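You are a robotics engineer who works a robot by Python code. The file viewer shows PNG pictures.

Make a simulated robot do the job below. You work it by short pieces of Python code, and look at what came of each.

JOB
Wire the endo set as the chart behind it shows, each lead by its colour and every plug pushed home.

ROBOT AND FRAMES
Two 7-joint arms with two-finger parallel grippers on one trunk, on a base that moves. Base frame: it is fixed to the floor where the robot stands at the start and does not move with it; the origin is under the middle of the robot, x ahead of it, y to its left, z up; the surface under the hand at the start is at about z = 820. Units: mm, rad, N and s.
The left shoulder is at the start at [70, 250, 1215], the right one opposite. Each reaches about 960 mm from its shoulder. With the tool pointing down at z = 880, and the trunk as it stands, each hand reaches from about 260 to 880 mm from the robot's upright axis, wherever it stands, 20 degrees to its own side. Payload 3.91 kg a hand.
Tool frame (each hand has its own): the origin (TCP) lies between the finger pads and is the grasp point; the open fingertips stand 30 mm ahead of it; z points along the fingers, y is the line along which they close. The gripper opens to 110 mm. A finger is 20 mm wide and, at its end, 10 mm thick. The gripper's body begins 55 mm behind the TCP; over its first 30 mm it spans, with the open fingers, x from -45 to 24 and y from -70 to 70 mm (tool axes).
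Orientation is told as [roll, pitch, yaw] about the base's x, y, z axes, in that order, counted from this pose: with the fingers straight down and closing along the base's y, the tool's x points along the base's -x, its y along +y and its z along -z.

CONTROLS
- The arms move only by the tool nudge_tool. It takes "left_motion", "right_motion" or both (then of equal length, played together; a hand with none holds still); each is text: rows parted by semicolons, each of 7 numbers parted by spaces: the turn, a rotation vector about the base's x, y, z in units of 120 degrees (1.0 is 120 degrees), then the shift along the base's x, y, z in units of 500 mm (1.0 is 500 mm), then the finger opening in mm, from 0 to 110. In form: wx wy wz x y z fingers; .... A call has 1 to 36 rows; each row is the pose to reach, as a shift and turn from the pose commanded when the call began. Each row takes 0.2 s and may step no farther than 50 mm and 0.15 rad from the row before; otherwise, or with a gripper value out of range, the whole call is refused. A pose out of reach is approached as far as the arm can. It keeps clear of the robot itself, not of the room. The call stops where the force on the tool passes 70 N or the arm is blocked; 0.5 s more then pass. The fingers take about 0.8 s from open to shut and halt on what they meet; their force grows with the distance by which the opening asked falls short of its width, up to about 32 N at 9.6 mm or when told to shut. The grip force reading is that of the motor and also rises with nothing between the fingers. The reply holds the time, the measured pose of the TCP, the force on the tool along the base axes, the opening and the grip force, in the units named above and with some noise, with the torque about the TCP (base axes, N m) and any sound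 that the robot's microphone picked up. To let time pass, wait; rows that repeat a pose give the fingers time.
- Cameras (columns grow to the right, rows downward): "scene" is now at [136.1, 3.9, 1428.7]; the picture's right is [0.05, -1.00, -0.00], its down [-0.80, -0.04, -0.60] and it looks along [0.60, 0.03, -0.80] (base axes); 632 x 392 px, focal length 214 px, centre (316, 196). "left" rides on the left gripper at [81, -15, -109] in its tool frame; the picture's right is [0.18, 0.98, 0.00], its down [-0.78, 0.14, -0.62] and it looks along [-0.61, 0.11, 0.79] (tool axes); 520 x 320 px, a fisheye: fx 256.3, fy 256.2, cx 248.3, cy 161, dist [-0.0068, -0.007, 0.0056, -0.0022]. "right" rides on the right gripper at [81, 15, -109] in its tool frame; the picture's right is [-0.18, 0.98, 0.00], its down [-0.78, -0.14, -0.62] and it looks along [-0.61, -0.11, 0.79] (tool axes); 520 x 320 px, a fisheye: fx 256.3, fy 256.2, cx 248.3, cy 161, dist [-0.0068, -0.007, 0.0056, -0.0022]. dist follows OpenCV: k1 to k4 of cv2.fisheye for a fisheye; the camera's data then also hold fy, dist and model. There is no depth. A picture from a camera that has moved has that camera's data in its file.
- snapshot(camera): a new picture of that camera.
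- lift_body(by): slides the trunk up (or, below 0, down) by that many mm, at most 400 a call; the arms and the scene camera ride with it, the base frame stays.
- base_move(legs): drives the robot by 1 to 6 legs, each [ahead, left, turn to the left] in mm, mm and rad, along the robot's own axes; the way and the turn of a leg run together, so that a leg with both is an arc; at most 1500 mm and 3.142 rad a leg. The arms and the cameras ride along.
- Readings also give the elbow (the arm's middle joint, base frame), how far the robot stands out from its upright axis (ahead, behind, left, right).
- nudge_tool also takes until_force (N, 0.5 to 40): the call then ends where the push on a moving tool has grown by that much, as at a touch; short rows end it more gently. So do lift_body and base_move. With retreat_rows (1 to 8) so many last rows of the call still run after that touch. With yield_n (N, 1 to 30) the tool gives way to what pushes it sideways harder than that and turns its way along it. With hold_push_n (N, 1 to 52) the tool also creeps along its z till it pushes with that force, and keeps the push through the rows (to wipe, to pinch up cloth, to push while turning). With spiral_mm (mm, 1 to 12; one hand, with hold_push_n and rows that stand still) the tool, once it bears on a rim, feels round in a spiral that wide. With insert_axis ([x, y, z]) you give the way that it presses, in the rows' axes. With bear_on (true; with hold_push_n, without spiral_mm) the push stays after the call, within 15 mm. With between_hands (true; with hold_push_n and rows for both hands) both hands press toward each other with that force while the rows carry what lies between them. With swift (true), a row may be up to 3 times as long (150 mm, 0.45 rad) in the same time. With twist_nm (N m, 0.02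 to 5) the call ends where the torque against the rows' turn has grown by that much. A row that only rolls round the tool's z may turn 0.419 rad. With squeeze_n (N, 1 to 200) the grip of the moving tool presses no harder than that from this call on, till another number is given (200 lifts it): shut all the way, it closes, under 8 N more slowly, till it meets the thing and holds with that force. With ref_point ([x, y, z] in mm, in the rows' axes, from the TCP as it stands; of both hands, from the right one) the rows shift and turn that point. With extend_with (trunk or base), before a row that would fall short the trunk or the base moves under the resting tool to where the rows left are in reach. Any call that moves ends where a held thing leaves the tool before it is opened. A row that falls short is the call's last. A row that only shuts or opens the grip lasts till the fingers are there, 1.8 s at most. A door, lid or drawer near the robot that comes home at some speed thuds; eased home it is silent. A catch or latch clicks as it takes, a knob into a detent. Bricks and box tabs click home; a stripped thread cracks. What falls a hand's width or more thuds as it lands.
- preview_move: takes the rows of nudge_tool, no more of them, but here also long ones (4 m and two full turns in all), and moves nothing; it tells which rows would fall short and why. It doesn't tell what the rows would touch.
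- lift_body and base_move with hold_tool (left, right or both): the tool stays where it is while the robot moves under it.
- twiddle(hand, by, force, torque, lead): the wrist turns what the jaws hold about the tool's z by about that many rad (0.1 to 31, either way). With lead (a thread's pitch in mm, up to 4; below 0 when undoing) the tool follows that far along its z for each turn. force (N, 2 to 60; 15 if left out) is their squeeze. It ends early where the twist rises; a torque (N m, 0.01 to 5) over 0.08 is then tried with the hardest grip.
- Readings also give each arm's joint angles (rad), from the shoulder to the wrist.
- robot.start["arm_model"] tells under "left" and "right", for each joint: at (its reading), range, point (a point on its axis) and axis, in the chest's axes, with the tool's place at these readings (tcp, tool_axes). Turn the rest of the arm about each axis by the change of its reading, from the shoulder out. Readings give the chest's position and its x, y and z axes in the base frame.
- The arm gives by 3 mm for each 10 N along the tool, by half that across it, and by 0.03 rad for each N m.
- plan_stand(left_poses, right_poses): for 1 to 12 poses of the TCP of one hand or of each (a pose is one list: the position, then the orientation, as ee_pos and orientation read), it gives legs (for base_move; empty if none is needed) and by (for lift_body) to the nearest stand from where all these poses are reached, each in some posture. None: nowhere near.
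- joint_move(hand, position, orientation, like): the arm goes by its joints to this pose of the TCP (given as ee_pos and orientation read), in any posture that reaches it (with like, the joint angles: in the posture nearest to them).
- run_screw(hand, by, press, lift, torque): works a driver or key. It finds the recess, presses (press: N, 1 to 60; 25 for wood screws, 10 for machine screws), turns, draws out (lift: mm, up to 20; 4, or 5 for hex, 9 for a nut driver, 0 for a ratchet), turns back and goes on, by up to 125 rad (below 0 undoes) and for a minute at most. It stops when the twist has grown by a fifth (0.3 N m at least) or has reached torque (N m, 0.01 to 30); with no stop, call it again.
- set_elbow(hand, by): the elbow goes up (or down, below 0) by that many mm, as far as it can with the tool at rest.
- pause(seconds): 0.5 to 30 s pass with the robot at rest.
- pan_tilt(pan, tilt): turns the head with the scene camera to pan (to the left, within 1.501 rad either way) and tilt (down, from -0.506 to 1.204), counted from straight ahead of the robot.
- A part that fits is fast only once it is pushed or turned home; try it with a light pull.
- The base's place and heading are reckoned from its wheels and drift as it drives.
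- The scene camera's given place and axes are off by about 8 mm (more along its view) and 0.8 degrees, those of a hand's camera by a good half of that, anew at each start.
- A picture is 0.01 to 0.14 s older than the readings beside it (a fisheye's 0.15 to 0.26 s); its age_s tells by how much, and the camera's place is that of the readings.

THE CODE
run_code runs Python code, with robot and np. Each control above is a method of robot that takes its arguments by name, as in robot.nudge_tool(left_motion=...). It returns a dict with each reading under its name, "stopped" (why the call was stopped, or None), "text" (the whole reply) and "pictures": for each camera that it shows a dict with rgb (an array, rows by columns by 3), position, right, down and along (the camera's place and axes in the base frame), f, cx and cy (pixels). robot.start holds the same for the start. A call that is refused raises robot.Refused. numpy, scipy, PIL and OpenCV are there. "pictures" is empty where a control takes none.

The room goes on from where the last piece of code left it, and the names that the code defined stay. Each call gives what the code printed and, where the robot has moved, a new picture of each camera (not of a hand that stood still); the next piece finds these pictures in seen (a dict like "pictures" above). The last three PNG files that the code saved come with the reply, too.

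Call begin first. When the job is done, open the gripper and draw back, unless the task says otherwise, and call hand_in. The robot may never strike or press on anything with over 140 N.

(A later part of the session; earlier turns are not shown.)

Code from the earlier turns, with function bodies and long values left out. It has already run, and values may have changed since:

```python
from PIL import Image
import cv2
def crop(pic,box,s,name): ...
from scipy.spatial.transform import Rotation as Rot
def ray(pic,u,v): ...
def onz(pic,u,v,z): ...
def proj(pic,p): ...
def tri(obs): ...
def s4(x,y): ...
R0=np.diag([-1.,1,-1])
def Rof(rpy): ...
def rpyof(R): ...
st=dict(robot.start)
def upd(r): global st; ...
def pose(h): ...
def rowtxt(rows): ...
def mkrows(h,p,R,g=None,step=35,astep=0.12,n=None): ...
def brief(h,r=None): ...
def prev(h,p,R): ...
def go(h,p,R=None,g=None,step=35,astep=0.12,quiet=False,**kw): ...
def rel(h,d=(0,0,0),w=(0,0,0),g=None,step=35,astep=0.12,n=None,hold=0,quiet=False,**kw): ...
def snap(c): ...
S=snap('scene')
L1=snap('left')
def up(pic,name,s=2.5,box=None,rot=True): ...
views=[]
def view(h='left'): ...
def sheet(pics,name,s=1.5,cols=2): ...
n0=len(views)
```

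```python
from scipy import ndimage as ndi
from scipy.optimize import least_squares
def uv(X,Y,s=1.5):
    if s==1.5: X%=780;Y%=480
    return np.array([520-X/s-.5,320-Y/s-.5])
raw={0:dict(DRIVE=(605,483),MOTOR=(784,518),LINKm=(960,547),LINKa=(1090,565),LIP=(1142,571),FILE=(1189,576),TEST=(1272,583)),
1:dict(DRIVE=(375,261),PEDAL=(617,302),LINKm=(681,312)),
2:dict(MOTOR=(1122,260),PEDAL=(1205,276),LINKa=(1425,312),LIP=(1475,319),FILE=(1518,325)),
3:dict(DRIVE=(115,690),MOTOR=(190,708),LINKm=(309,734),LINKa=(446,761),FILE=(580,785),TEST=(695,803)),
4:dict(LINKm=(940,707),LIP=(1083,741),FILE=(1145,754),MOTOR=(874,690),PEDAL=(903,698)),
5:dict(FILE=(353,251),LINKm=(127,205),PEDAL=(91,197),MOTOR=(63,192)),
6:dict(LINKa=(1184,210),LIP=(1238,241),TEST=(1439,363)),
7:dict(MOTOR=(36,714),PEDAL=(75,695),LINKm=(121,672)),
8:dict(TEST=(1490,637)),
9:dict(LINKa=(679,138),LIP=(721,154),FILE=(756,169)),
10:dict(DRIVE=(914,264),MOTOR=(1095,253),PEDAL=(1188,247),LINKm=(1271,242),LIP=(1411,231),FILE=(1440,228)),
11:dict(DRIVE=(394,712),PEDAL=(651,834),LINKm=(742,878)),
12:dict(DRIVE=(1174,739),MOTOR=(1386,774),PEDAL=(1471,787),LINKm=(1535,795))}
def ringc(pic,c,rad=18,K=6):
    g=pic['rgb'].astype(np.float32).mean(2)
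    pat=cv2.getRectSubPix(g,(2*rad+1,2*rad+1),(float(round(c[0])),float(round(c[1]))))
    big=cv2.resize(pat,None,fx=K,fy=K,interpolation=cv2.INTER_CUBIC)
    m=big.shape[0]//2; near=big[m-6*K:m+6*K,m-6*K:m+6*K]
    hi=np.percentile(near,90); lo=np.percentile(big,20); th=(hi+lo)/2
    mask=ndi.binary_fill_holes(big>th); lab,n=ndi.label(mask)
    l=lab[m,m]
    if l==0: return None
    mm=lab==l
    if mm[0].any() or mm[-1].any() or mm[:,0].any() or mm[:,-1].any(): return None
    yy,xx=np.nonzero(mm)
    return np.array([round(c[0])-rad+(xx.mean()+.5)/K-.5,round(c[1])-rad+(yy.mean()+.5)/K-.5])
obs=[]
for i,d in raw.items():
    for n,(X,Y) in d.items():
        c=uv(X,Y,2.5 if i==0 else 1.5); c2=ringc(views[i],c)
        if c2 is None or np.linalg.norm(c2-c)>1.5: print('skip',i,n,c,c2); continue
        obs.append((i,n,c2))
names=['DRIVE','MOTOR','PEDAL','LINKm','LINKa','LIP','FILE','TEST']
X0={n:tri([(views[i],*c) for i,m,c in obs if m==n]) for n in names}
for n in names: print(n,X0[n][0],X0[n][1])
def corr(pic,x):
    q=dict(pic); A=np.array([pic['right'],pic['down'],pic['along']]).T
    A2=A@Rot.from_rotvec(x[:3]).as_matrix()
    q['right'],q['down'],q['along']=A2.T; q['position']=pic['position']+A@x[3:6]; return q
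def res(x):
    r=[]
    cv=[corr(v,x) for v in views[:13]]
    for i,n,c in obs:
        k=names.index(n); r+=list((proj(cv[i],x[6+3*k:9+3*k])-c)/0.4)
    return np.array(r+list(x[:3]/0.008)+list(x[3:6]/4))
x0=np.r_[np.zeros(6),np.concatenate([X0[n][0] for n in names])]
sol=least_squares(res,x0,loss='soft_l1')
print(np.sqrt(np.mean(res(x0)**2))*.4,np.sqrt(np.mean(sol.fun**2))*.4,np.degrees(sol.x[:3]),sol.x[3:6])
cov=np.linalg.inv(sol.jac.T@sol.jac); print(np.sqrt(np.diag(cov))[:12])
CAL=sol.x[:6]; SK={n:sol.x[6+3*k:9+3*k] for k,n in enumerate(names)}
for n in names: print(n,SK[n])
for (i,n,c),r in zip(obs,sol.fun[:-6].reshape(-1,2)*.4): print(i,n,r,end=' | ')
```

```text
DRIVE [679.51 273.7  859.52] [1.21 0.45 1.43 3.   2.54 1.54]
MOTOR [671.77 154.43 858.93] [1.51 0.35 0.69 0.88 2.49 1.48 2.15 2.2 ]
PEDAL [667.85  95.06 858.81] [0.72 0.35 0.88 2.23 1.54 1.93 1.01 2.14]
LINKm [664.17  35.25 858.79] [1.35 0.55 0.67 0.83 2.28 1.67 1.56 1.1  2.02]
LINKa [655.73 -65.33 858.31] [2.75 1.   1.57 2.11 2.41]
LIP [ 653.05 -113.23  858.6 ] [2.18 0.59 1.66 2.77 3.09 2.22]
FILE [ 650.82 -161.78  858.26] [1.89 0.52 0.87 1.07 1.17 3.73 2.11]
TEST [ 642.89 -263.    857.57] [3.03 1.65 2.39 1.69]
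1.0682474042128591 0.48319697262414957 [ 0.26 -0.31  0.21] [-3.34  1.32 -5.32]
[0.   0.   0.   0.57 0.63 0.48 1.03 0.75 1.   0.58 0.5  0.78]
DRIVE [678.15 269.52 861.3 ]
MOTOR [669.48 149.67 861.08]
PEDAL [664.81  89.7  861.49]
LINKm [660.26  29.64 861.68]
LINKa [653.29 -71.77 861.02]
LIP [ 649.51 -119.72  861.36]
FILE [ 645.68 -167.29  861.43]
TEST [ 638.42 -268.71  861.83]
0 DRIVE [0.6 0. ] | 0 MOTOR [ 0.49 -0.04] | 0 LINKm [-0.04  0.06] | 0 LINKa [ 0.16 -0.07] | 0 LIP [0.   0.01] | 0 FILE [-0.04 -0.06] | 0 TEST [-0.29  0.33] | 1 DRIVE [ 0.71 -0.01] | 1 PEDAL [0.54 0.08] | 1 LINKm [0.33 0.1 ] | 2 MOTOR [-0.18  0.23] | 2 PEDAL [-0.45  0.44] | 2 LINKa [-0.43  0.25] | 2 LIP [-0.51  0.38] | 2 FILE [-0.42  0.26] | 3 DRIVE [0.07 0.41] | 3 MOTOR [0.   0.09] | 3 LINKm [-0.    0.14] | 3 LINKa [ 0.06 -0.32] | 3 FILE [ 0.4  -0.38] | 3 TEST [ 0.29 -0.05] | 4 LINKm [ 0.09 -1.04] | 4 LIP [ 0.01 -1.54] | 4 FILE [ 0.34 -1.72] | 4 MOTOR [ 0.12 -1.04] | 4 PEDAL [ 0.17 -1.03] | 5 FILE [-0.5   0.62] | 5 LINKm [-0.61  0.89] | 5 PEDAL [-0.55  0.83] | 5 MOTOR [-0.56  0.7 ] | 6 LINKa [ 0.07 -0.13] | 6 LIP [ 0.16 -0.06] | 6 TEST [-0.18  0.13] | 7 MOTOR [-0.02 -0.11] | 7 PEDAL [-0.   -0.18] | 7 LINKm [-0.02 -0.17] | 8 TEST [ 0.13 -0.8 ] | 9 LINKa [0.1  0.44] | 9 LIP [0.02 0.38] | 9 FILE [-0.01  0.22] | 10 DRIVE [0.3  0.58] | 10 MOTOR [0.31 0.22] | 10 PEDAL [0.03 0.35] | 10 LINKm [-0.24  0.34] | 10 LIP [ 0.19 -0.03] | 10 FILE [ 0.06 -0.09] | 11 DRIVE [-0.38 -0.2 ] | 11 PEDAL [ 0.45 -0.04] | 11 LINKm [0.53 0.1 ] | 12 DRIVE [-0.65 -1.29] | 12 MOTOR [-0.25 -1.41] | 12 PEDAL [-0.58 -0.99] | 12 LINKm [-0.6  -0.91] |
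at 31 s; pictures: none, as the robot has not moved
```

```python
def projN(pic,Pts):
    q=Pts-pic['position']; x,y,z=q@pic['right'],q@pic['down'],q@pic['along']
    if pic.get('model')=='fisheye':
        r=np.maximum(np.hypot(x,y),1e-9); t=np.arctan2(r,z); k=pic['dist']
        td=t*(1+k[0]*t**2+k[1]*t**4+k[2]*t**6+k[3]*t**8)
        return pic['cx']+pic['f']*td*x/r,pic['cy']+pic['fy']*td*y/r
    return pic['cx']+pic['f']*x/z,pic['cy']+pic['f']*y/z
from PIL import ImageDraw
def ortho(pic,c,half=(50,60),s=5,grid=10):
    # top-down picture: up = +x, left = +y
    xs=c[0]+half[0]-(np.arange(int(2*half[0]*s))+.5)/s; ys=c[1]+half[1]-(np.arange(int(2*half[1]*s))+.5)/s
    Y,X=np.meshgrid(ys,xs); Pts=np.stack([X,Y,np.full_like(X,c[2])],-1)
    u,v=projN(pic,Pts)
    im=Image.fromarray(cv2.remap(pic['rgb'],u.astype(np.float32),v.astype(np.float32),cv2.INTER_CUBIC))
    d=ImageDraw.Draw(im,'RGBA')
    for x in np.arange(np.ceil((c[0]-half[0])/grid)*grid,c[0]+half[0],grid):
        r=(c[0]+half[0]-x)*s; d.line([(0,r),(im.width,r)],fill=(255,255,0,70)); d.text((2,r),'%d'%x,fill=(0,0,0,255))
    for y in np.arange(np.ceil((c[1]-half[1])/grid)*grid,c[1]+half[1],grid):
        r=(c[1]+half[1]-y)*s; d.line([(r,0),(r,im.height)],fill=(255,255,0,70)); d.text((r+2,2),'%d'%y,fill=(0,0,0,255))
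    return im
def tile(ims,name,cols=2):
    W=max(i.width for i in ims);H=max(i.height for i in ims); rows=(len(ims)+cols-1)//cols
    im=Image.new('RGB',(W*cols,H*rows))
    for k,i in enumerate(ims): im.paste(i,((k%cols)*W,(k//cols)*H))
    im.save(name)
cv=[corr(v,CAL) for v in views]
# body centres
print('g1',tri([(cv[1],*uv(691,401)),(cv[2],*uv(1283,394)),(cv[3],*uv(276,823)),(cv[10],*uv(1310,332)),(cv[7],*uv(138,749))]))
print('g2',tri([(cv[1],*uv(706,445)),(cv[2],*uv(1283,447)),(cv[3],*uv(250,866)),(cv[10],*uv(1347,371)),(cv[7],*uv(141,790)),(cv[8],*uv(1105,687))]))
print('r1',tri([(cv[9],*uv(420,332)),(cv[8],*uv(979,763)),(cv[3],*uv(91,905)),(cv[6],*uv(903,245))]))
print('r2',tri([(cv[9],*uv(421,390)),(cv[8],*uv(976,812)),(cv[6],*uv(874,269))]))
print('b1',tri([(cv[7],*uv(547,824)),(cv[8],*uv(1442,917))]))
tile([ortho(cv[2],(580,30,828)),ortho(cv[3],(580,30,828)),ortho(cv[9],(465,120,828)),ortho(cv[7],(395,-225,828))],'a.png')
```

```text
g1 (array([597.1 ,  31.17, 830.81]), array([0.98, 1.03, 1.08, 0.32, 1.63]))
g2 (array([558.77,  31.63, 831.  ]), array([0.26, 1.04, 1.87, 0.83, 2.11, 0.77]))
r1 (array([485.91, 118.55, 828.74]), array([1.06, 1.04, 0.35, 0.33]))
r2 (array([449.69, 111.74, 828.1 ]), array([0.92, 0.53, 0.48]))
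b1 (array([ 423.04, -232.63,  827.61]), array([0.14, 0.14]))
at 31 s; pictures: a.png
```

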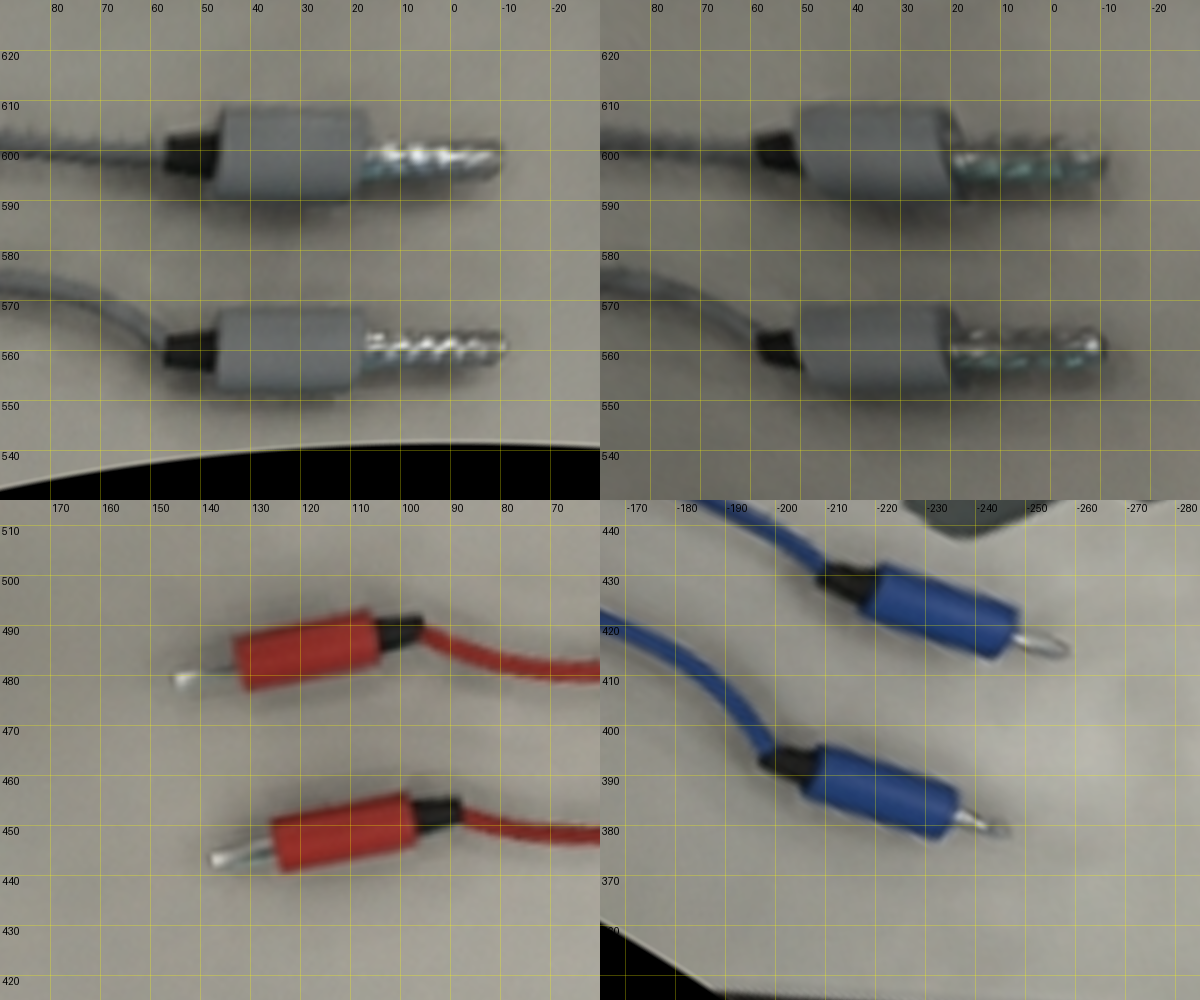

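```python
def planeimg(pic,o,ex,ey,rx,ry,s=6,grid=10):
    # picture right = ex, picture down = ey
    a=rx[0]+(np.arange(int((rx[1]-rx[0])*s))+.5)/s; b=ry[0]+(np.arange(int((ry[1]-ry[0])*s))+.5)/s
    A,B=np.meshgrid(a,b); Pts=np.array(o)+A[...,None]*np.array(ex)+B[...,None]*np.array(ey)
    u,v=projN(pic,Pts)
    im=Image.fromarray(cv2.remap(pic['rgb'],u.astype(np.float32),v.astype(np.float32),cv2.INTER_CUBIC))
    d=ImageDraw.Draw(im,'RGBA')
    for x in np.arange(np.ceil(rx[0]/grid)*grid,rx[1],grid):
        r=(x-rx[0])*s; d.line([(r,0),(r,im.height)],fill=(255,255,0,70)); d.text((r+2,2),'%d'%x,fill=(255,0,0,255))
    for y in np.arange(np.ceil(ry[0]/grid)*grid,ry[1],grid):
        r=(y-ry[0])*s; d.line([(0,r),(im.width,r)],fill=(255,255,0,70)); d.text((2,r),'%d'%y,fill=(255,0,0,255))
    return im
v=cv[9]; p,R=v['tp'],v['tR']
print('cam in tool',R.T@(v['position']-p))
ims=[planeimg(v,p+R[:,1]*y,R[:,0],R[:,2],(-40,40),(-50,50)) for y in (55,-55)]
YAW=-0.075; nrm=np.array([np.cos(YAW),np.sin(YAW),0]); lft=np.array([-np.sin(YAW),np.cos(YAW),0]); UP=np.array([0,0,1.])
tile(ims,'a.png')
tile([planeimg(cv[0],SK['LINKm'],-lft,-UP,(-290,330),(-220,60),s=2,grid=20),planeimg(cv[3],SK['LINKm'],-lft,-UP,(-290,330),(-220,60),s=2,grid=20)],'b.png',cols=1)
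up(views[9],'c.png',s=3)
```

```text
cam in tool [  83.36  -19.55 -113.53]
at 31 s; pictures: a.png, b.png, c.png
```

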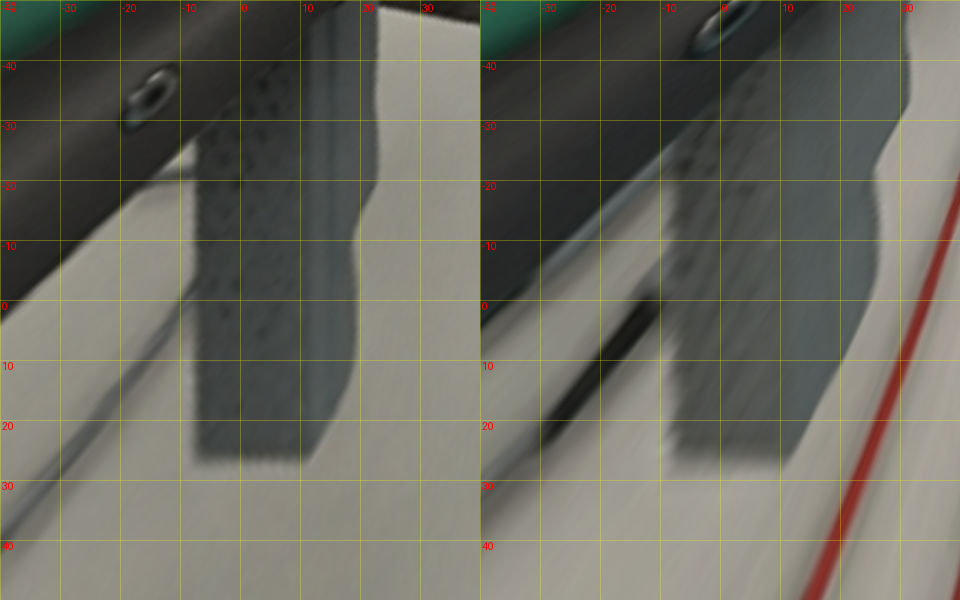

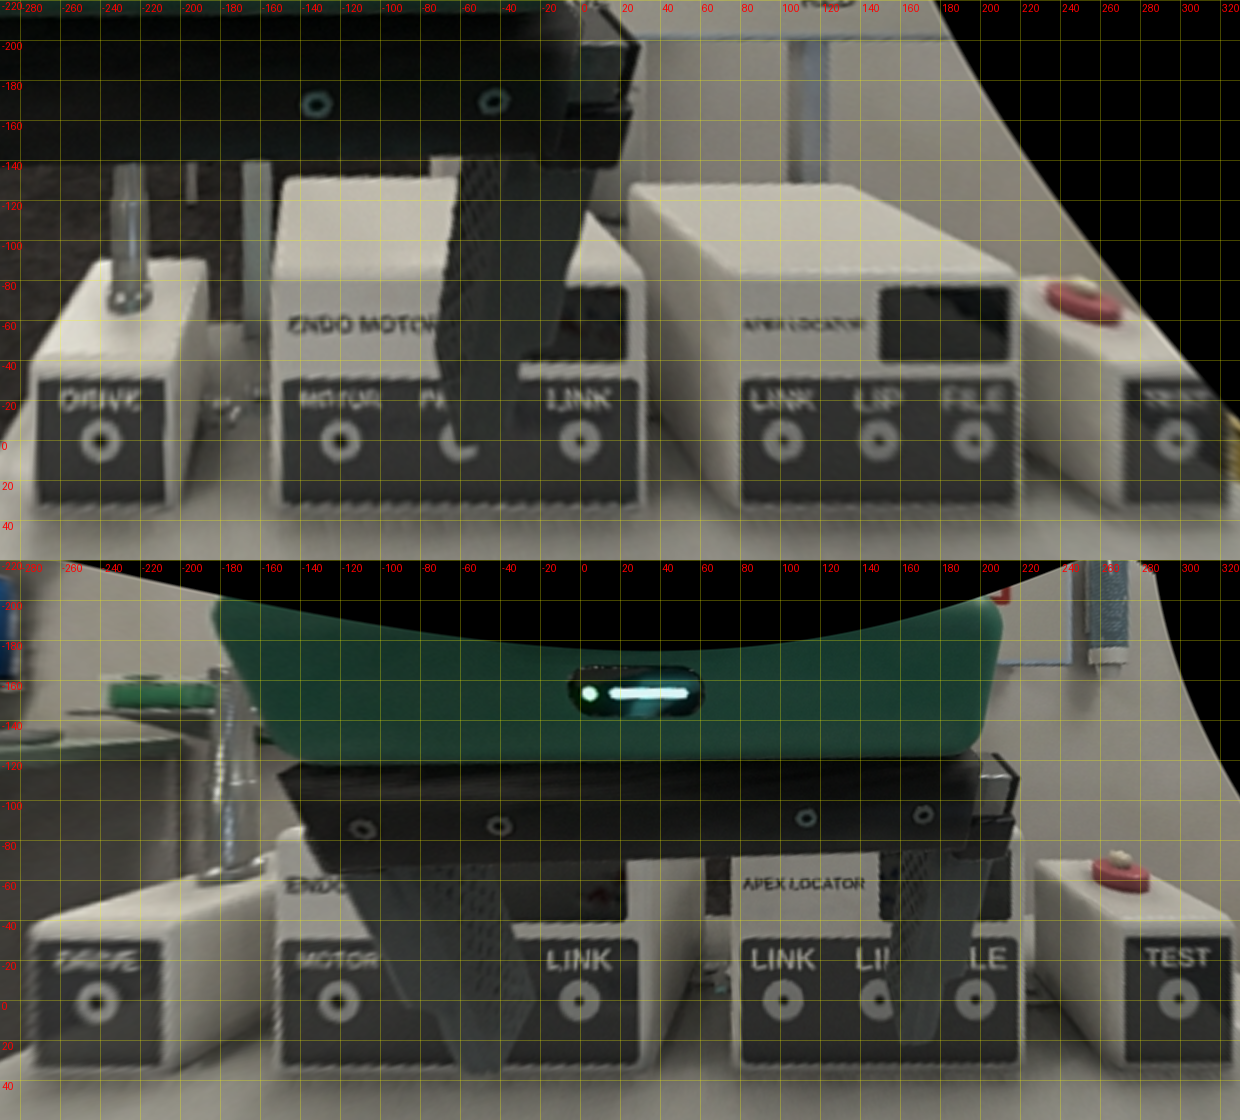

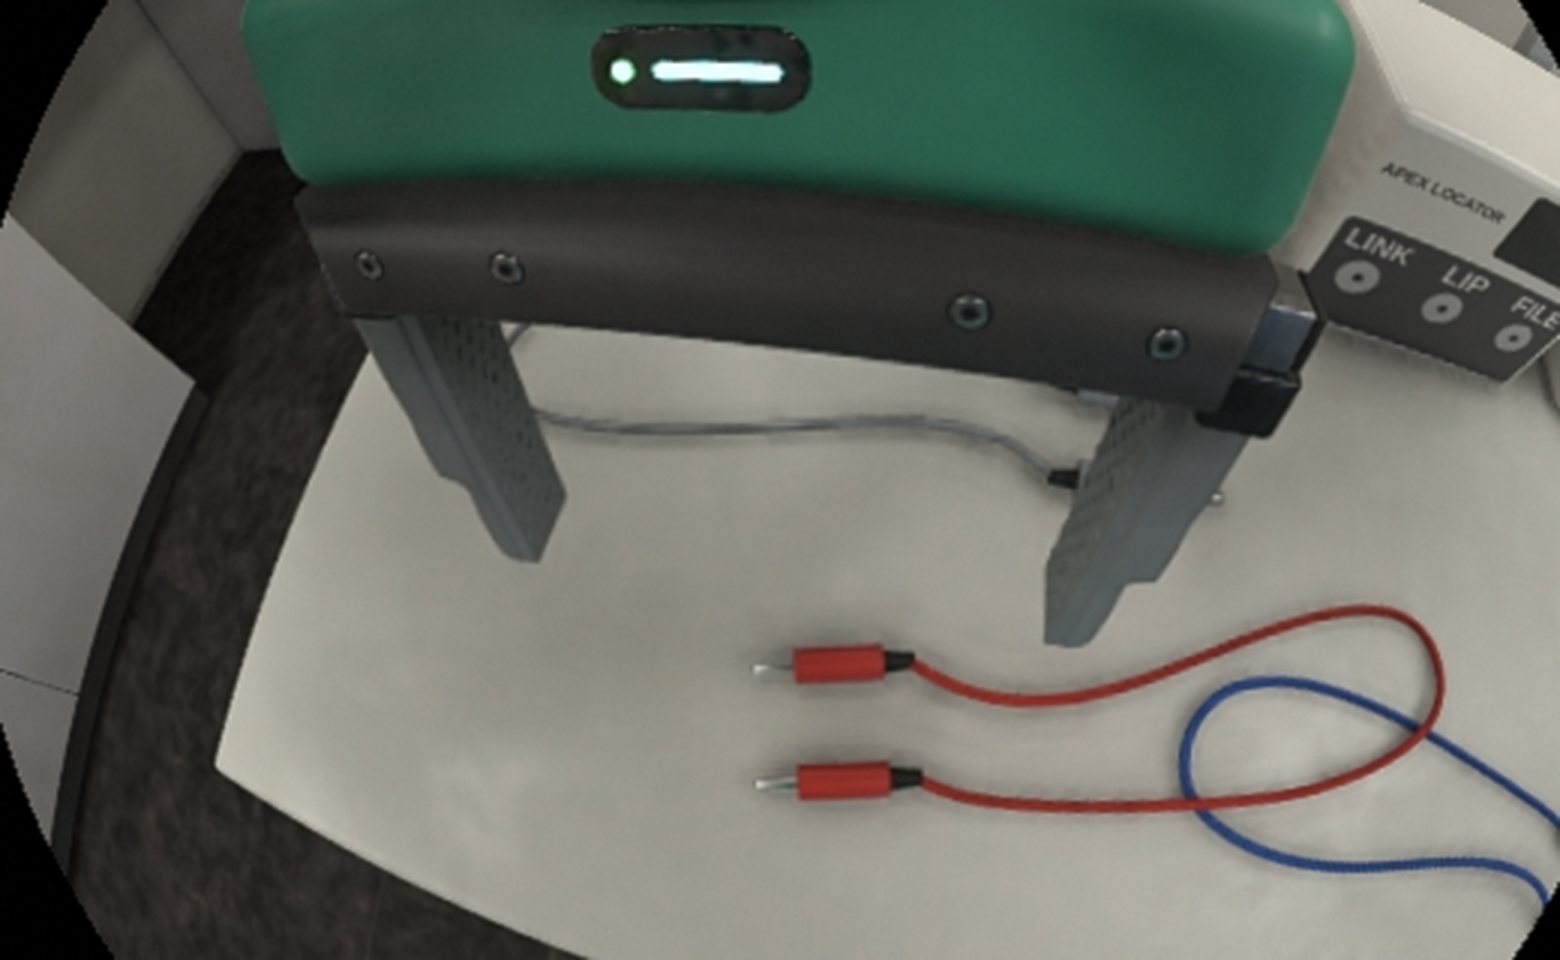

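```python
TH=0.36
def Rg(yaw,th=TH,roll=0):
    return Rot.from_euler('z',yaw).as_matrix()@Rot.from_euler('x',roll).as_matrix()@Rot.from_euler('y',-th).as_matrix()@R0
go('left',[540,200,950],Rg(0),g=30)
print(prev('left',[530,10,900],Rg(-np.pi/2)))
go('left',[527,10,900],Rg(-np.pi/2),g=30)
print(st['left_elbow'],st['left_joint angles'])
v=view(); up(v,'a.png')
```

```text
left t 32.1 pos [538.4 200.3 951.5] rpy [0.003, -0.362, -0.002] F [-0.4, 0.3, -0.6] w 29.6 gf 0.0 stopped: None
left hand would fall short: row 12, 13, 14 (row 12: joint 7 at its end (1 is at the shoulder); short by 10.0 mm and 0.087 rad; another posture of the arm reaches the last pose; with extend_with the robot looks for a place from which the rows are in reach)
left t 35.3 pos [529.9  47.7 909.4] rpy [-0.007, -0.354, -1.27] F [-0.3, 0.1, -0.2] w 29.6 gf 0.1 stopped: None
[426.4, 435.8, 1248.7] [1.696, 0.522, -2.072, 1.915, -1.66, 0.771, -3.012]
at 36 s; pictures: scene, left, a.png
```

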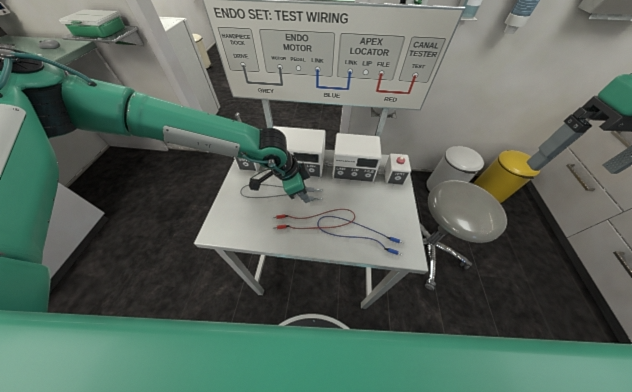

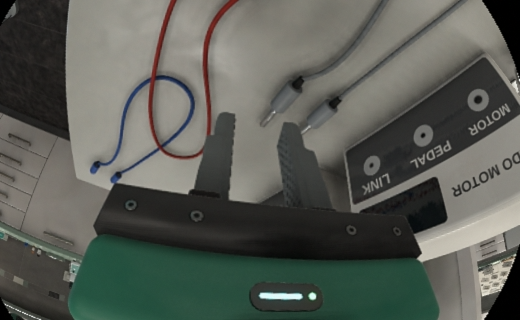

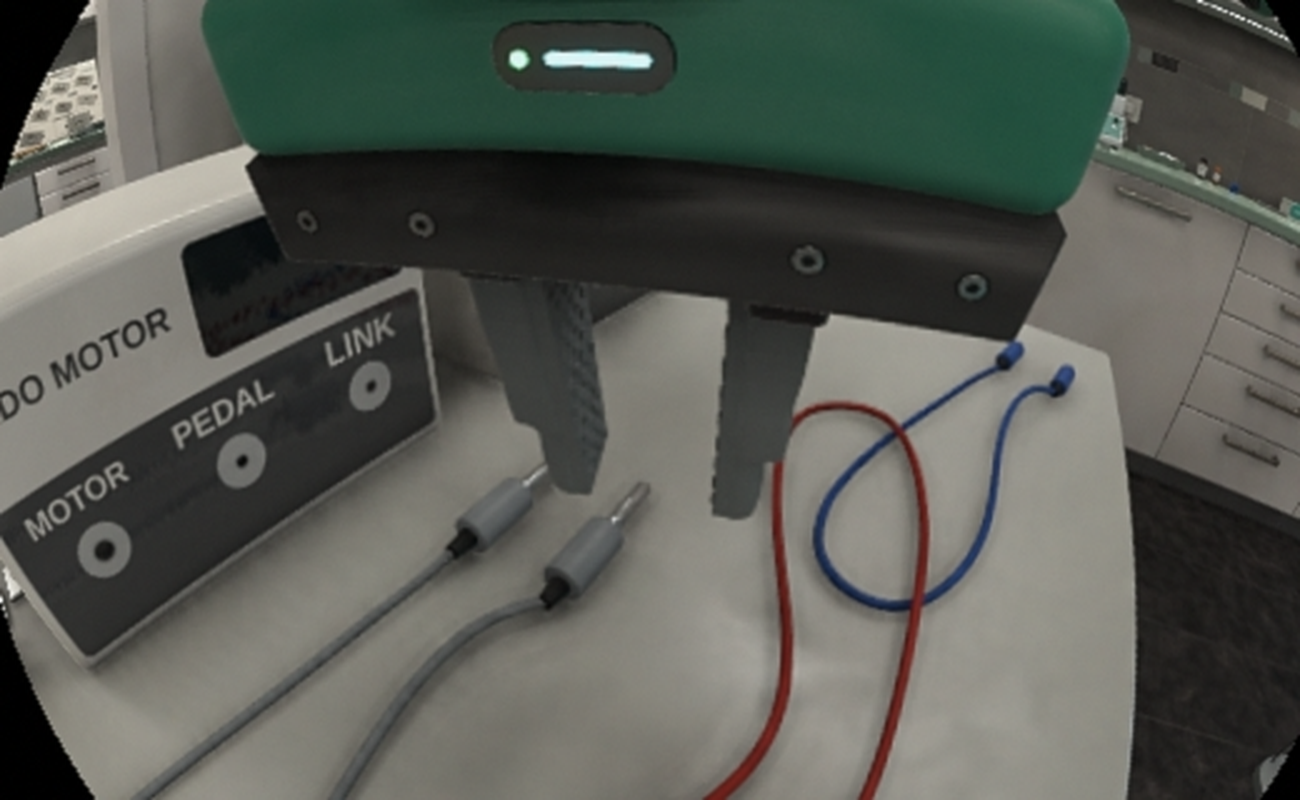

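```python
AM=robot.start['arm_model']
def fk(h,q,chest=None):
    m=AM[h]; R=np.eye(3); t=np.zeros(3); pts=[]
    for i in range(7):
        a=np.array(m['axis'][i]);a=a/np.linalg.norm(a); p=np.array(m['point'][i]); pts.append(R@p+t)
        Ri=Rot.from_rotvec(a*(q[i]-m['at'][i])).as_matrix()
        t=R@(p-Ri@p)+t; R=R@Ri
    C=np.array(st['chest axes']).T; c=np.array(st['chest position']) if chest is None else np.array(chest)
    return C@(R@np.array(m['tcp'])+t)+c, C@R@np.array(m['tool_axes']).T, [C@p+c for p in pts]
print(fk('left',st['left_joint angles'])[0],st['left_ee_pos'])
def ik(h,p,R,ez,q0,chest=None):
    rg=np.array(AM[h]['range'])
    def f(q):
        P_,R_,pts=fk(h,q,chest)
        return np.r_[P_-p,300*Rot.from_matrix(R_@R.T).as_rotvec(),0.05*(pts[3][2]-ez)]
    s=least_squares(f,np.clip(q0,rg[:,0]+.01,rg[:,1]-.01),bounds=(rg[:,0]-.5,rg[:,1]+.5))
    return s.x,np.linalg.norm(s.fun[:6]),fk(h,s.x,chest)[2][3]
for h,p,yaw in [('left',[559,42,852],-1.6),('left',[423,-222,852],-1.9),('left',[486,108,852],1.75),('right',[559,42,852],-1.6),('right',[423,-222,852],-1.9),('right',[650,270,890],0),('left',[610,-268,890],0)]:
    print(h,p,yaw); q=np.array(st[h+'_joint angles'])
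    for ez in (1250,1150,1050,980,920):
        q,e,el=ik(h,np.array(p),Rg(yaw),ez,q); print('  ',q,round(e,1),el)
```

```text
[526.04  47.25 910.64] [529.9, 47.7, 909.4]
left [559, 42, 852] -1.6
   [ 1.55  0.47 -2.04  1.72 -1.56  0.77 -3.5 ] 14.5 [ 434.07  413.13 1200.07]
   [ 1.52  0.48 -1.99  1.72 -1.58  0.8  -3.5 ] 14.5 [ 431.32  417.75 1189.03]
   [ 1.49  0.49 -1.95  1.72 -1.61  0.83 -3.5 ] 14.6 [ 428.39  421.86 1177.91]
   [ 1.46  0.5  -1.92  1.72 -1.63  0.86 -3.5 ] 14.9 [ 426.29  424.38 1170.29]
   [ 1.44  0.51 -1.89  1.72 -1.64  0.88 -3.5 ] 15.1 [ 424.49  426.28 1163.97]
left [423, -222, 852] -1.9
   [ 1.69 -0.24 -2.2   1.53 -1.24  0.58 -3.49] 0.0 [ 453.04  139.35 1250.  ]
   [ 1.42 -0.1  -1.9   1.53 -1.61  0.9  -3.42] 0.0 [ 460.31  191.58 1150.  ]
   [ 1.14 -0.04 -1.61  1.53 -1.88  1.2  -3.48] 0.0 [ 432.2   211.19 1050.  ]
   [ 1.08 -0.04 -1.53  1.53 -1.94  1.26 -3.5 ] 0.5 [ 421.07  211.26 1027.44]
   [ 1.07 -0.04 -1.53  1.53 -1.95  1.27 -3.5 ] 1.1 [ 419.74  211.23 1024.97]
left [486, 108, 852] 1.75
   [ 1.69  0.26 -2.23  1.8  -1.55  1.29  0.09] 0.0 [ 458.19  337.6  1250.  ]
   [ 1.41  0.4  -1.87  1.8  -1.78  1.61  0.06] 0.0 [ 439.09  387.76 1150.  ]
   [ 1.1   0.44 -1.5   1.8  -2.02  1.9  -0.04] 0.0 [ 401.45  399.41 1050.  ]
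   [ 0.88  0.39 -1.22  1.8  -2.24  2.09 -0.17] 0.0 [363.76 384.01 980.  ]
   [ 0.68  0.29 -0.97  1.8  -2.53  2.25 -0.37] 0.0 [320.76 348.58 920.  ]
right [559, 42, 852] -1.6
   [ 1.69 -0.16 -2.29  1.3  -1.28  1.26 -0.21] 0.0 [ 460.27 -171.52 1250.  ]
   [ 1.42 -0.01 -1.87  1.3  -1.71  1.6  -0.18] 0.0 [ 463.94 -227.88 1150.  ]
   [ 1.14  0.02 -1.47  1.3  -2.11  1.89 -0.29] 0.0 [ 434.24 -238.7  1050.  ]
   [ 0.92 -0.04 -1.16  1.3  -2.48  2.07 -0.46] 0.0 [ 392.09 -217.15  980.  ]
   [ 0.67 -0.22 -0.76  1.3  -3.09  2.19 -0.83] 0.0 [ 321.61 -151.81  920.  ]
right [423, -222, 852] -1.9
   [ 1.71  0.57 -2.3   2.07 -1.7   1.29  0.24] 0.0 [ 412.64 -454.88 1250.  ]
   [ 1.38  0.72 -1.89  2.07 -1.86  1.61  0.17] 0.0 [ 375.02 -502.15 1150.  ]
   [ 0.99  0.75 -1.43  2.07 -2.04  1.9   0.06] 0.0 [ 327.56 -509.63 1050.  ]
   [ 0.72  0.69 -1.11  2.07 -2.21  2.1  -0.08] 0.0 [ 288.43 -490.96  980.  ]
   [ 0.51  0.57 -0.84  2.07 -2.44  2.26 -0.26] 0.0 [ 249.72 -454.07  920.  ]
right [650, 270, 890] 0
   [ 1.7  -0.79 -3.05  0.61 -0.35  0.83 -2.14] 0.1 [ 350.19   33.58 1232.74]
   [ 1.4  -0.49 -1.83  0.61 -1.86  1.2  -1.92] 0.0 [ 406.56  -45.21 1150.  ]
   [ 0.99 -0.59 -0.75  0.61 -3.07  1.45 -2.23] 0.0 [ 348.8  -16.5 1050. ]
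   [ 0.92 -0.67 -0.48  0.61 -3.36  1.44 -2.34] 0.3 [ 326.02    3.72 1043.17]
   [ 0.92 -0.67 -0.48  0.62 -3.36  1.44 -2.34] 0.7 [ 325.81    3.47 1042.48]
left [610, -268, 890] 0
   [ 1.72 -0.58 -2.42  0.86 -1.18  0.91 -1.76] 0.0 [ 395.79   19.21 1250.  ]
   [ 1.4  -0.41 -1.8   0.86 -1.95  1.26 -1.76] 0.0 [ 423.31   72.99 1150.  ]
   [ 1.07 -0.42 -1.22  0.86 -2.61  1.51 -1.97] 0.0 [ 385.85   67.16 1050.  ]
   [ 0.77 -0.63 -0.6   0.86 -3.36  1.57 -2.32] 0.1 [301.88   4.86 998.56]
   [ 0.77 -0.63 -0.6   0.87 -3.36  1.57 -2.32] 0.3 [301.75   5.02 998.25]
at 36 s; pictures: none, as the robot has not moved
```

```python
_go=go
def go(h,p,R=None,g=None,check=True,**kw):
    if R is None: R=pose(h)[1]
    if len(np.shape(R))==1: R=Rof(R)
    if check:
        t=prev(h,p,R)
        if 'every row' not in t: raise Exception(t)
    return _go(h,p,R,g,**kw)
go('left',[500,150,1000],Rg(0),check=False)
r=upd(robot.base_move(legs=[[0,0,-0.2]])); print(r['text'])
```

```text
left t 38.5 pos [501.5 149.1 997.4] rpy [0.008, -0.356, 0.002] F [-0.5, 0.4, 0.3] w 29.6 gf 0.0 stopped: None
time_s: 39.7
left_ee_pos: [521.4, 47.3, 998.3]
left_orientation: [0.006, -0.357, -0.202]
left_contact_force: [0.1, 0.3, -0.4]
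left_torque: [-0.03, -0.01, 0.01]
left_gripper_width: 29.6
left_gripper_force: 0.1
left_joint angles: [1.873, 0.702, -2.012, 2.227, -1.913, 1.234, -1.546]
left_elbow: [467.6, 409.6, 1298.8]
right_ee_pos: [309.4, -472.5, 1201.3]
right_orientation: [-0.001, 0.001, -0.198]
right_contact_force: [-0.1, 1.0, 0.6]
right_torque: [0.01, 0.03, 0.01]
right_gripper_width: 110.2
right_gripper_force: 0.1
right_joint angles: [1.901, 1.396, -1.37, 2.155, -1.213, 1.967, -2.304]
right_elbow: [23.2, -658.0, 1245.2]
trunk travel left (down, up): [-647.0, 293.0]
robot x, y, heading: [0.8, -2.2, -0.199]
stands out: [523.0, 290.0, 575.0, 716.0]
chest position: [5.1, -0.3, 1211.0]
chest axes: [[0.98, -0.1988, -0.0033], [0.1988, 0.98, 0.0], [0.0032, -0.0007, 1.0]]
head pan, tilt: [0.049, 0.927]
at 40 s; pictures: scene, right, left
```

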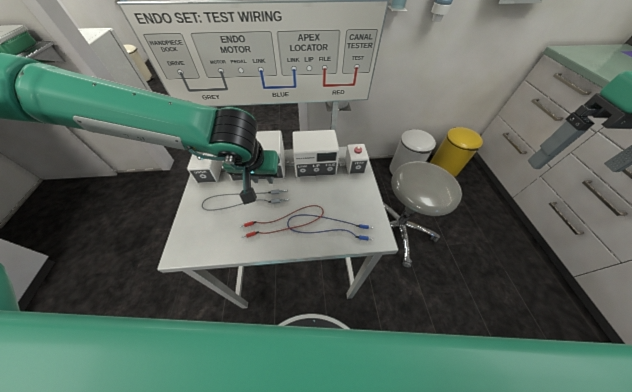

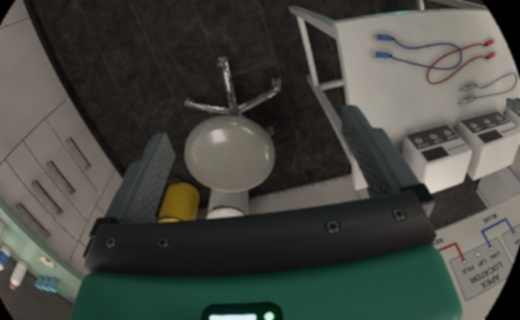

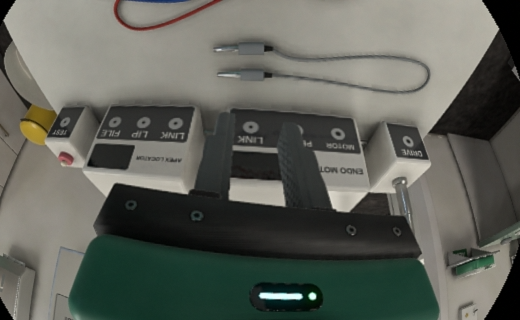

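```python
go('left',[470,120,960],Rg(0.8)); view()
go('left',[465,200,890],Rg(1.77),g=26); v=view()
print(st['left_elbow'],st['left_joint angles'])
go('left',[465,200,866],Rg(1.77))
r=rel('left',(0,0,-22),n=22,until_force=3); print(r['text'])
r=upd(robot.pause(seconds=0.6)); brief('left')
```

```text
left t 41.9 pos [468.6 118.8 960. ] rpy [0.006, -0.359, 0.806] F [0.2, 0.0, -0.2] w 29.6 gf 0.0 stopped: None
left t 44.7 pos [466.4 199.9 890. ] rpy [0.001, -0.367, 1.764] F [-0.2, 0.7, -0.7] w 25.7 gf 0.0 stopped: None
[438.2, 474.4, 1213.4] [1.627, 0.894, -2.066, 2.171, -1.761, 1.543, 0.129]
left t 45.9 pos [465.1 199.6 865.5] rpy [-0.005, -0.357, 1.772] F [0.3, -0.4, -0.1] w 25.7 gf 0.0 stopped: None
left t 50.0 pos [463.8 200.3 851.4] rpy [-0.005, -0.357, 1.772] F [0.0, 0.6, 0.9] w 25.7 gf 0.0 stopped: stopped in row 18 (left hand): the force on the tool changed by as much as was asked; the commanded pose now lies on the row's line, as far along as the tool got
time_s: 50.0
left_ee_pos: [463.8, 200.3, 851.4]
left_orientation: [-0.005, -0.357, 1.772]
left_contact_force: [0.0, 0.6, 0.9]
left_torque: [0.01, 0.03, 0.0]
left_gripper_width: 25.7
left_gripper_force: 0.0
left_joint angles: [1.546, 0.869, -2.098, 2.124, -1.845, 1.477, 0.15]
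left_elbow: [442.3, 466.0, 1196.3]
right_ee_pos: [309.1, -472.4, 1202.3]
right_orientation: [-0.001, 0.001, -0.198]
right_contact_force: [0.5, 0.6, 0.4]
right_torque: [0.01, -0.03, -0.03]
right_gripper_width: 110.2
right_gripper_force: 0.0
right_joint angles: [1.899, 1.396, -1.372, 2.157, -1.216, 1.963, -2.304]
right_elbow: [24.9, -656.4, 1243.4]
left joints allow a turn about the tool's z of: [3.142, -2.967]
trunk travel left (down, up): [-649.0, 291.0]
robot x, y, heading: [0.8, -2.3, -0.197]
stands out: [498.0, 290.0, 625.0, 716.0]
chest position: [2.1, -0.1, 1212.8]
chest axes: [[0.9802, -0.1982, -0.0027], [0.1982, 0.9802, 0.0005], [0.0026, -0.001, 1.0]]
head pan, tilt: [0.049, 0.927]
stopped in row 18 (left hand): the force on the tool changed by as much as was asked; the commanded pose now lies on the row's line, as far along as the tool got
left t 50.6 pos [463.8 200.2 851.4] rpy [-0.005, -0.357, 1.77] F [-1.4, 1.7, 2.0] w 25.7 gf 0.0 stopped: None
at 51 s; pictures: scene, left
```

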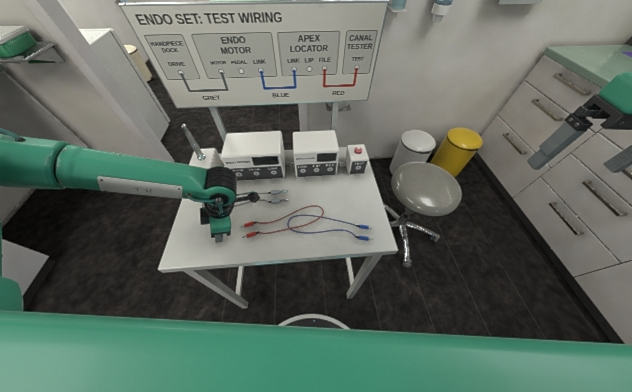

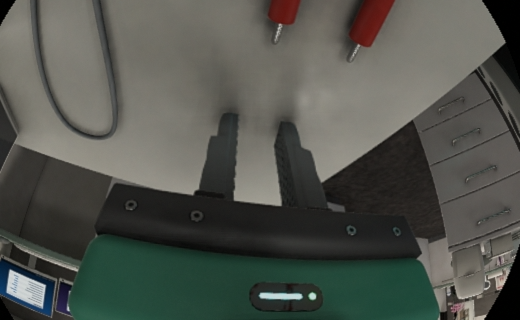

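```python
vt=view()
rel('left',(0,0,35))
tips=[((10,55,30),uv(539,561,3)),((-10,55,30),uv(566,496,3)),((10,-55,30),uv(1046,641,3)),((-10,-55,30),uv(1046,568,3))]
NV=13
def res2(x):
    r=[]
    cv=[corr(corr(v,x),np.r_[x[30+3*i:33+3*i],0,0,0]) for i,v in enumerate(views[:NV])]
    for i,n,c in obs:
        k=names.index(n); r+=list((proj(cv[i],x[6+3*k:9+3*k])-c)/0.2)
    v=corr(views[9],x)
    for t,c in tips: r+=list((proj(v,v['tp']+v['tR']@np.array(t))-c)/1.0)
    return np.array(r+list(x[30:]/0.002)+list(x[:3]/0.008)+list(x[3:6]/4))
sol2=least_squares(res2,np.r_[sol.x,np.zeros(3*NV)])
print(np.degrees(sol2.x[:3]),sol2.x[3:6], sol2.fun[2*len(obs):2*len(obs)+8], np.sqrt(np.mean(sol2.fun[:2*len(obs)]**2))*.2)
CAL2=sol2.x[:6]; v=corr(views[9],CAL2); print(v['tR'].T@(v['position']-v['tp']))
for k,n in enumerate(names): print(n,sol2.x[6+3*k:9+3*k])
cv=[corr(v,CAL2) for v in views]
print('r1',tri([(cv[9],*uv(420,332)),(cv[8],*uv(979,763)),(cv[3],*uv(91,905)),(cv[6],*uv(903,245))]))
print('g2',tri([(cv[1],*uv(706,445)),(cv[2],*uv(1283,447)),(cv[3],*uv(250,866)),(cv[10],*uv(1347,371)),(cv[7],*uv(141,790)),(cv[8],*uv(1105,687))]))
go('left',[486,118,880],Rg(1.77)); v=view()
tile([ortho(corr(v,CAL2),(470,120,825.5)),ortho(corr(vt,CAL2),(470,120,825.5))],'a.png'); up(v,'b.png')
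```

```text
left t 51.9 pos [465.  200.5 886.1] rpy [-0.005, -0.356, 1.772] F [0.7, -0.1, -0.4] w 25.7 gf 0.1 stopped: None
[ 0.23 -0.18  0.23] [-4.18  0.89 -4.18] [-0.94 -1.16 -1.79  0.63  1.9  -0.74  1.35  1.78] 0.07628991115667158
[  82.86  -20.3  -112.36]
DRIVE [677.14 268.52 861.79]
MOTOR [669.38 149.29 861.2 ]
PEDAL [665.12  89.69 861.12]
LINKm [660.77  29.87 861.1 ]
LINKa [654.15 -71.47 860.54]
LIP [ 650.62 -119.41  860.61]
FILE [ 647.29 -167.31  860.47]
TEST [ 639.65 -268.41  860.42]
r1 (array([486.21, 118.23, 828.26]), array([1.2 , 0.84, 0.68, 0.24]))
g2 (array([559.41,  31.44, 830.25]), array([0.34, 1.1 , 1.7 , 1.16, 2.01, 0.62]))
left t 52.9 pos [485.5 119.1 880.7] rpy [-0.005, -0.359, 1.774] F [-0.4, -0.7, -0.4] w 25.7 gf 0.0 stopped: None
at 53 s; pictures: scene, left, a.png, b.png
```

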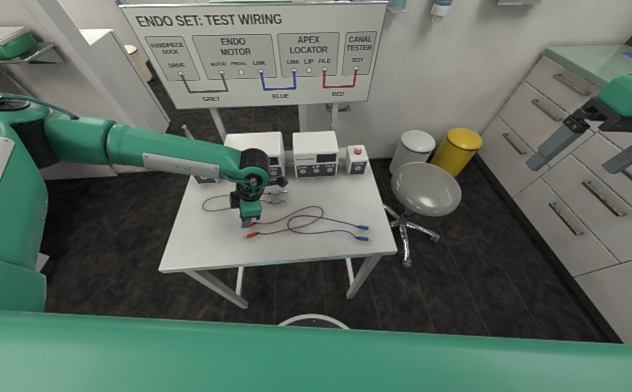

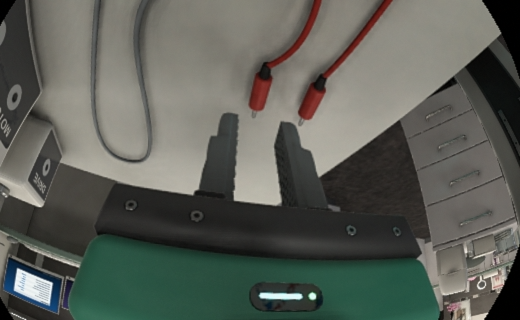

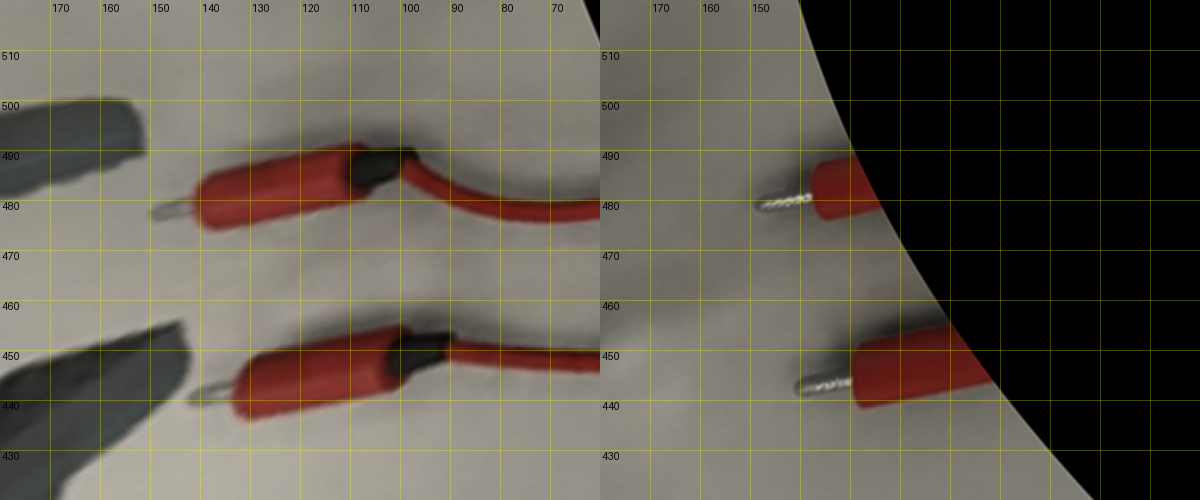

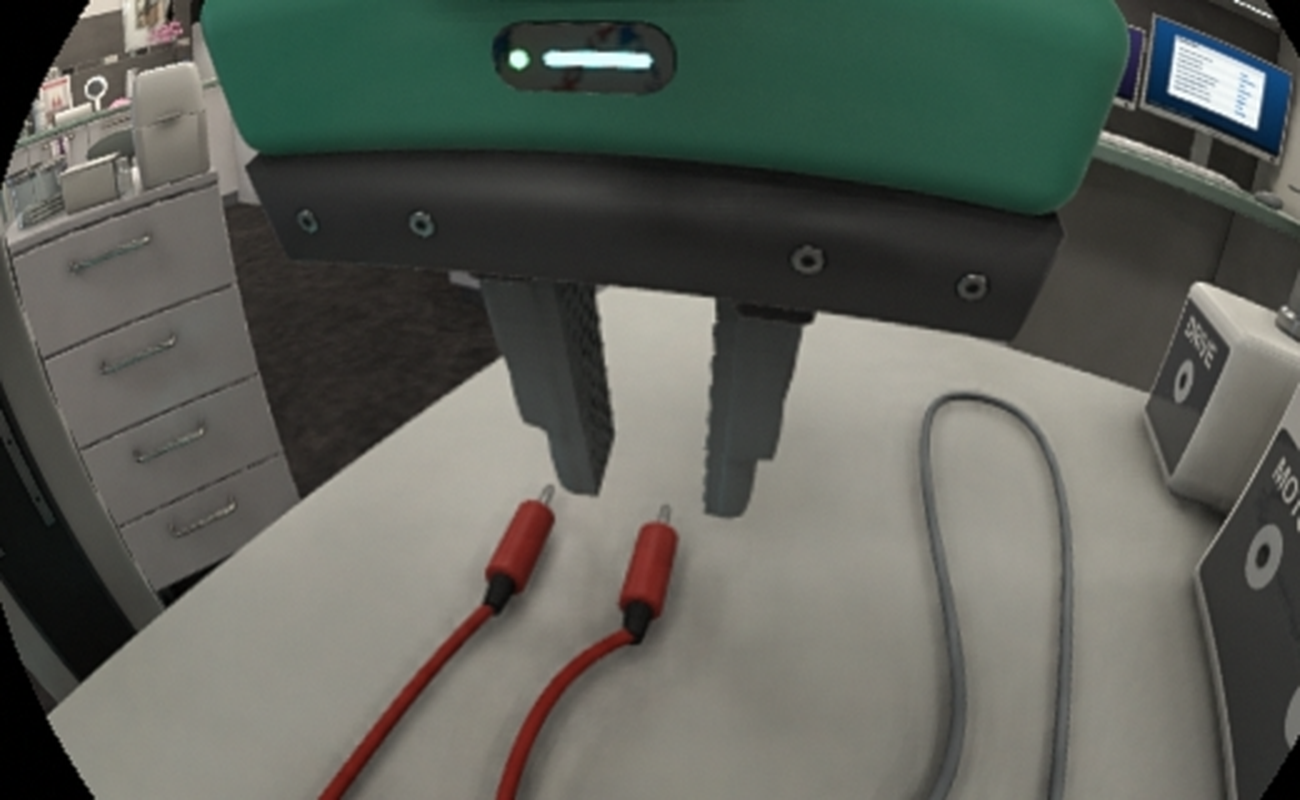

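```python
CALS={'left':CAL2}
def C(v): return corr(v,CALS[v['h']])
def plugimg(v,c,yaw,s=8,rx=(-25,25),ry=(-45,40)):
    a=np.array([np.cos(yaw),np.sin(yaw),0]); l=np.array([-np.sin(yaw),np.cos(yaw),0])
    return planeimg(C(v),np.array(c,float),-l,-a,rx,ry,s=s,grid=5)
tile([plugimg(views[k],(484.5,120,828.2),1.78) for k in (-1,-3,-4,9)],'a.png',cols=4)
```

```text
at 53 s; pictures: a.png
```

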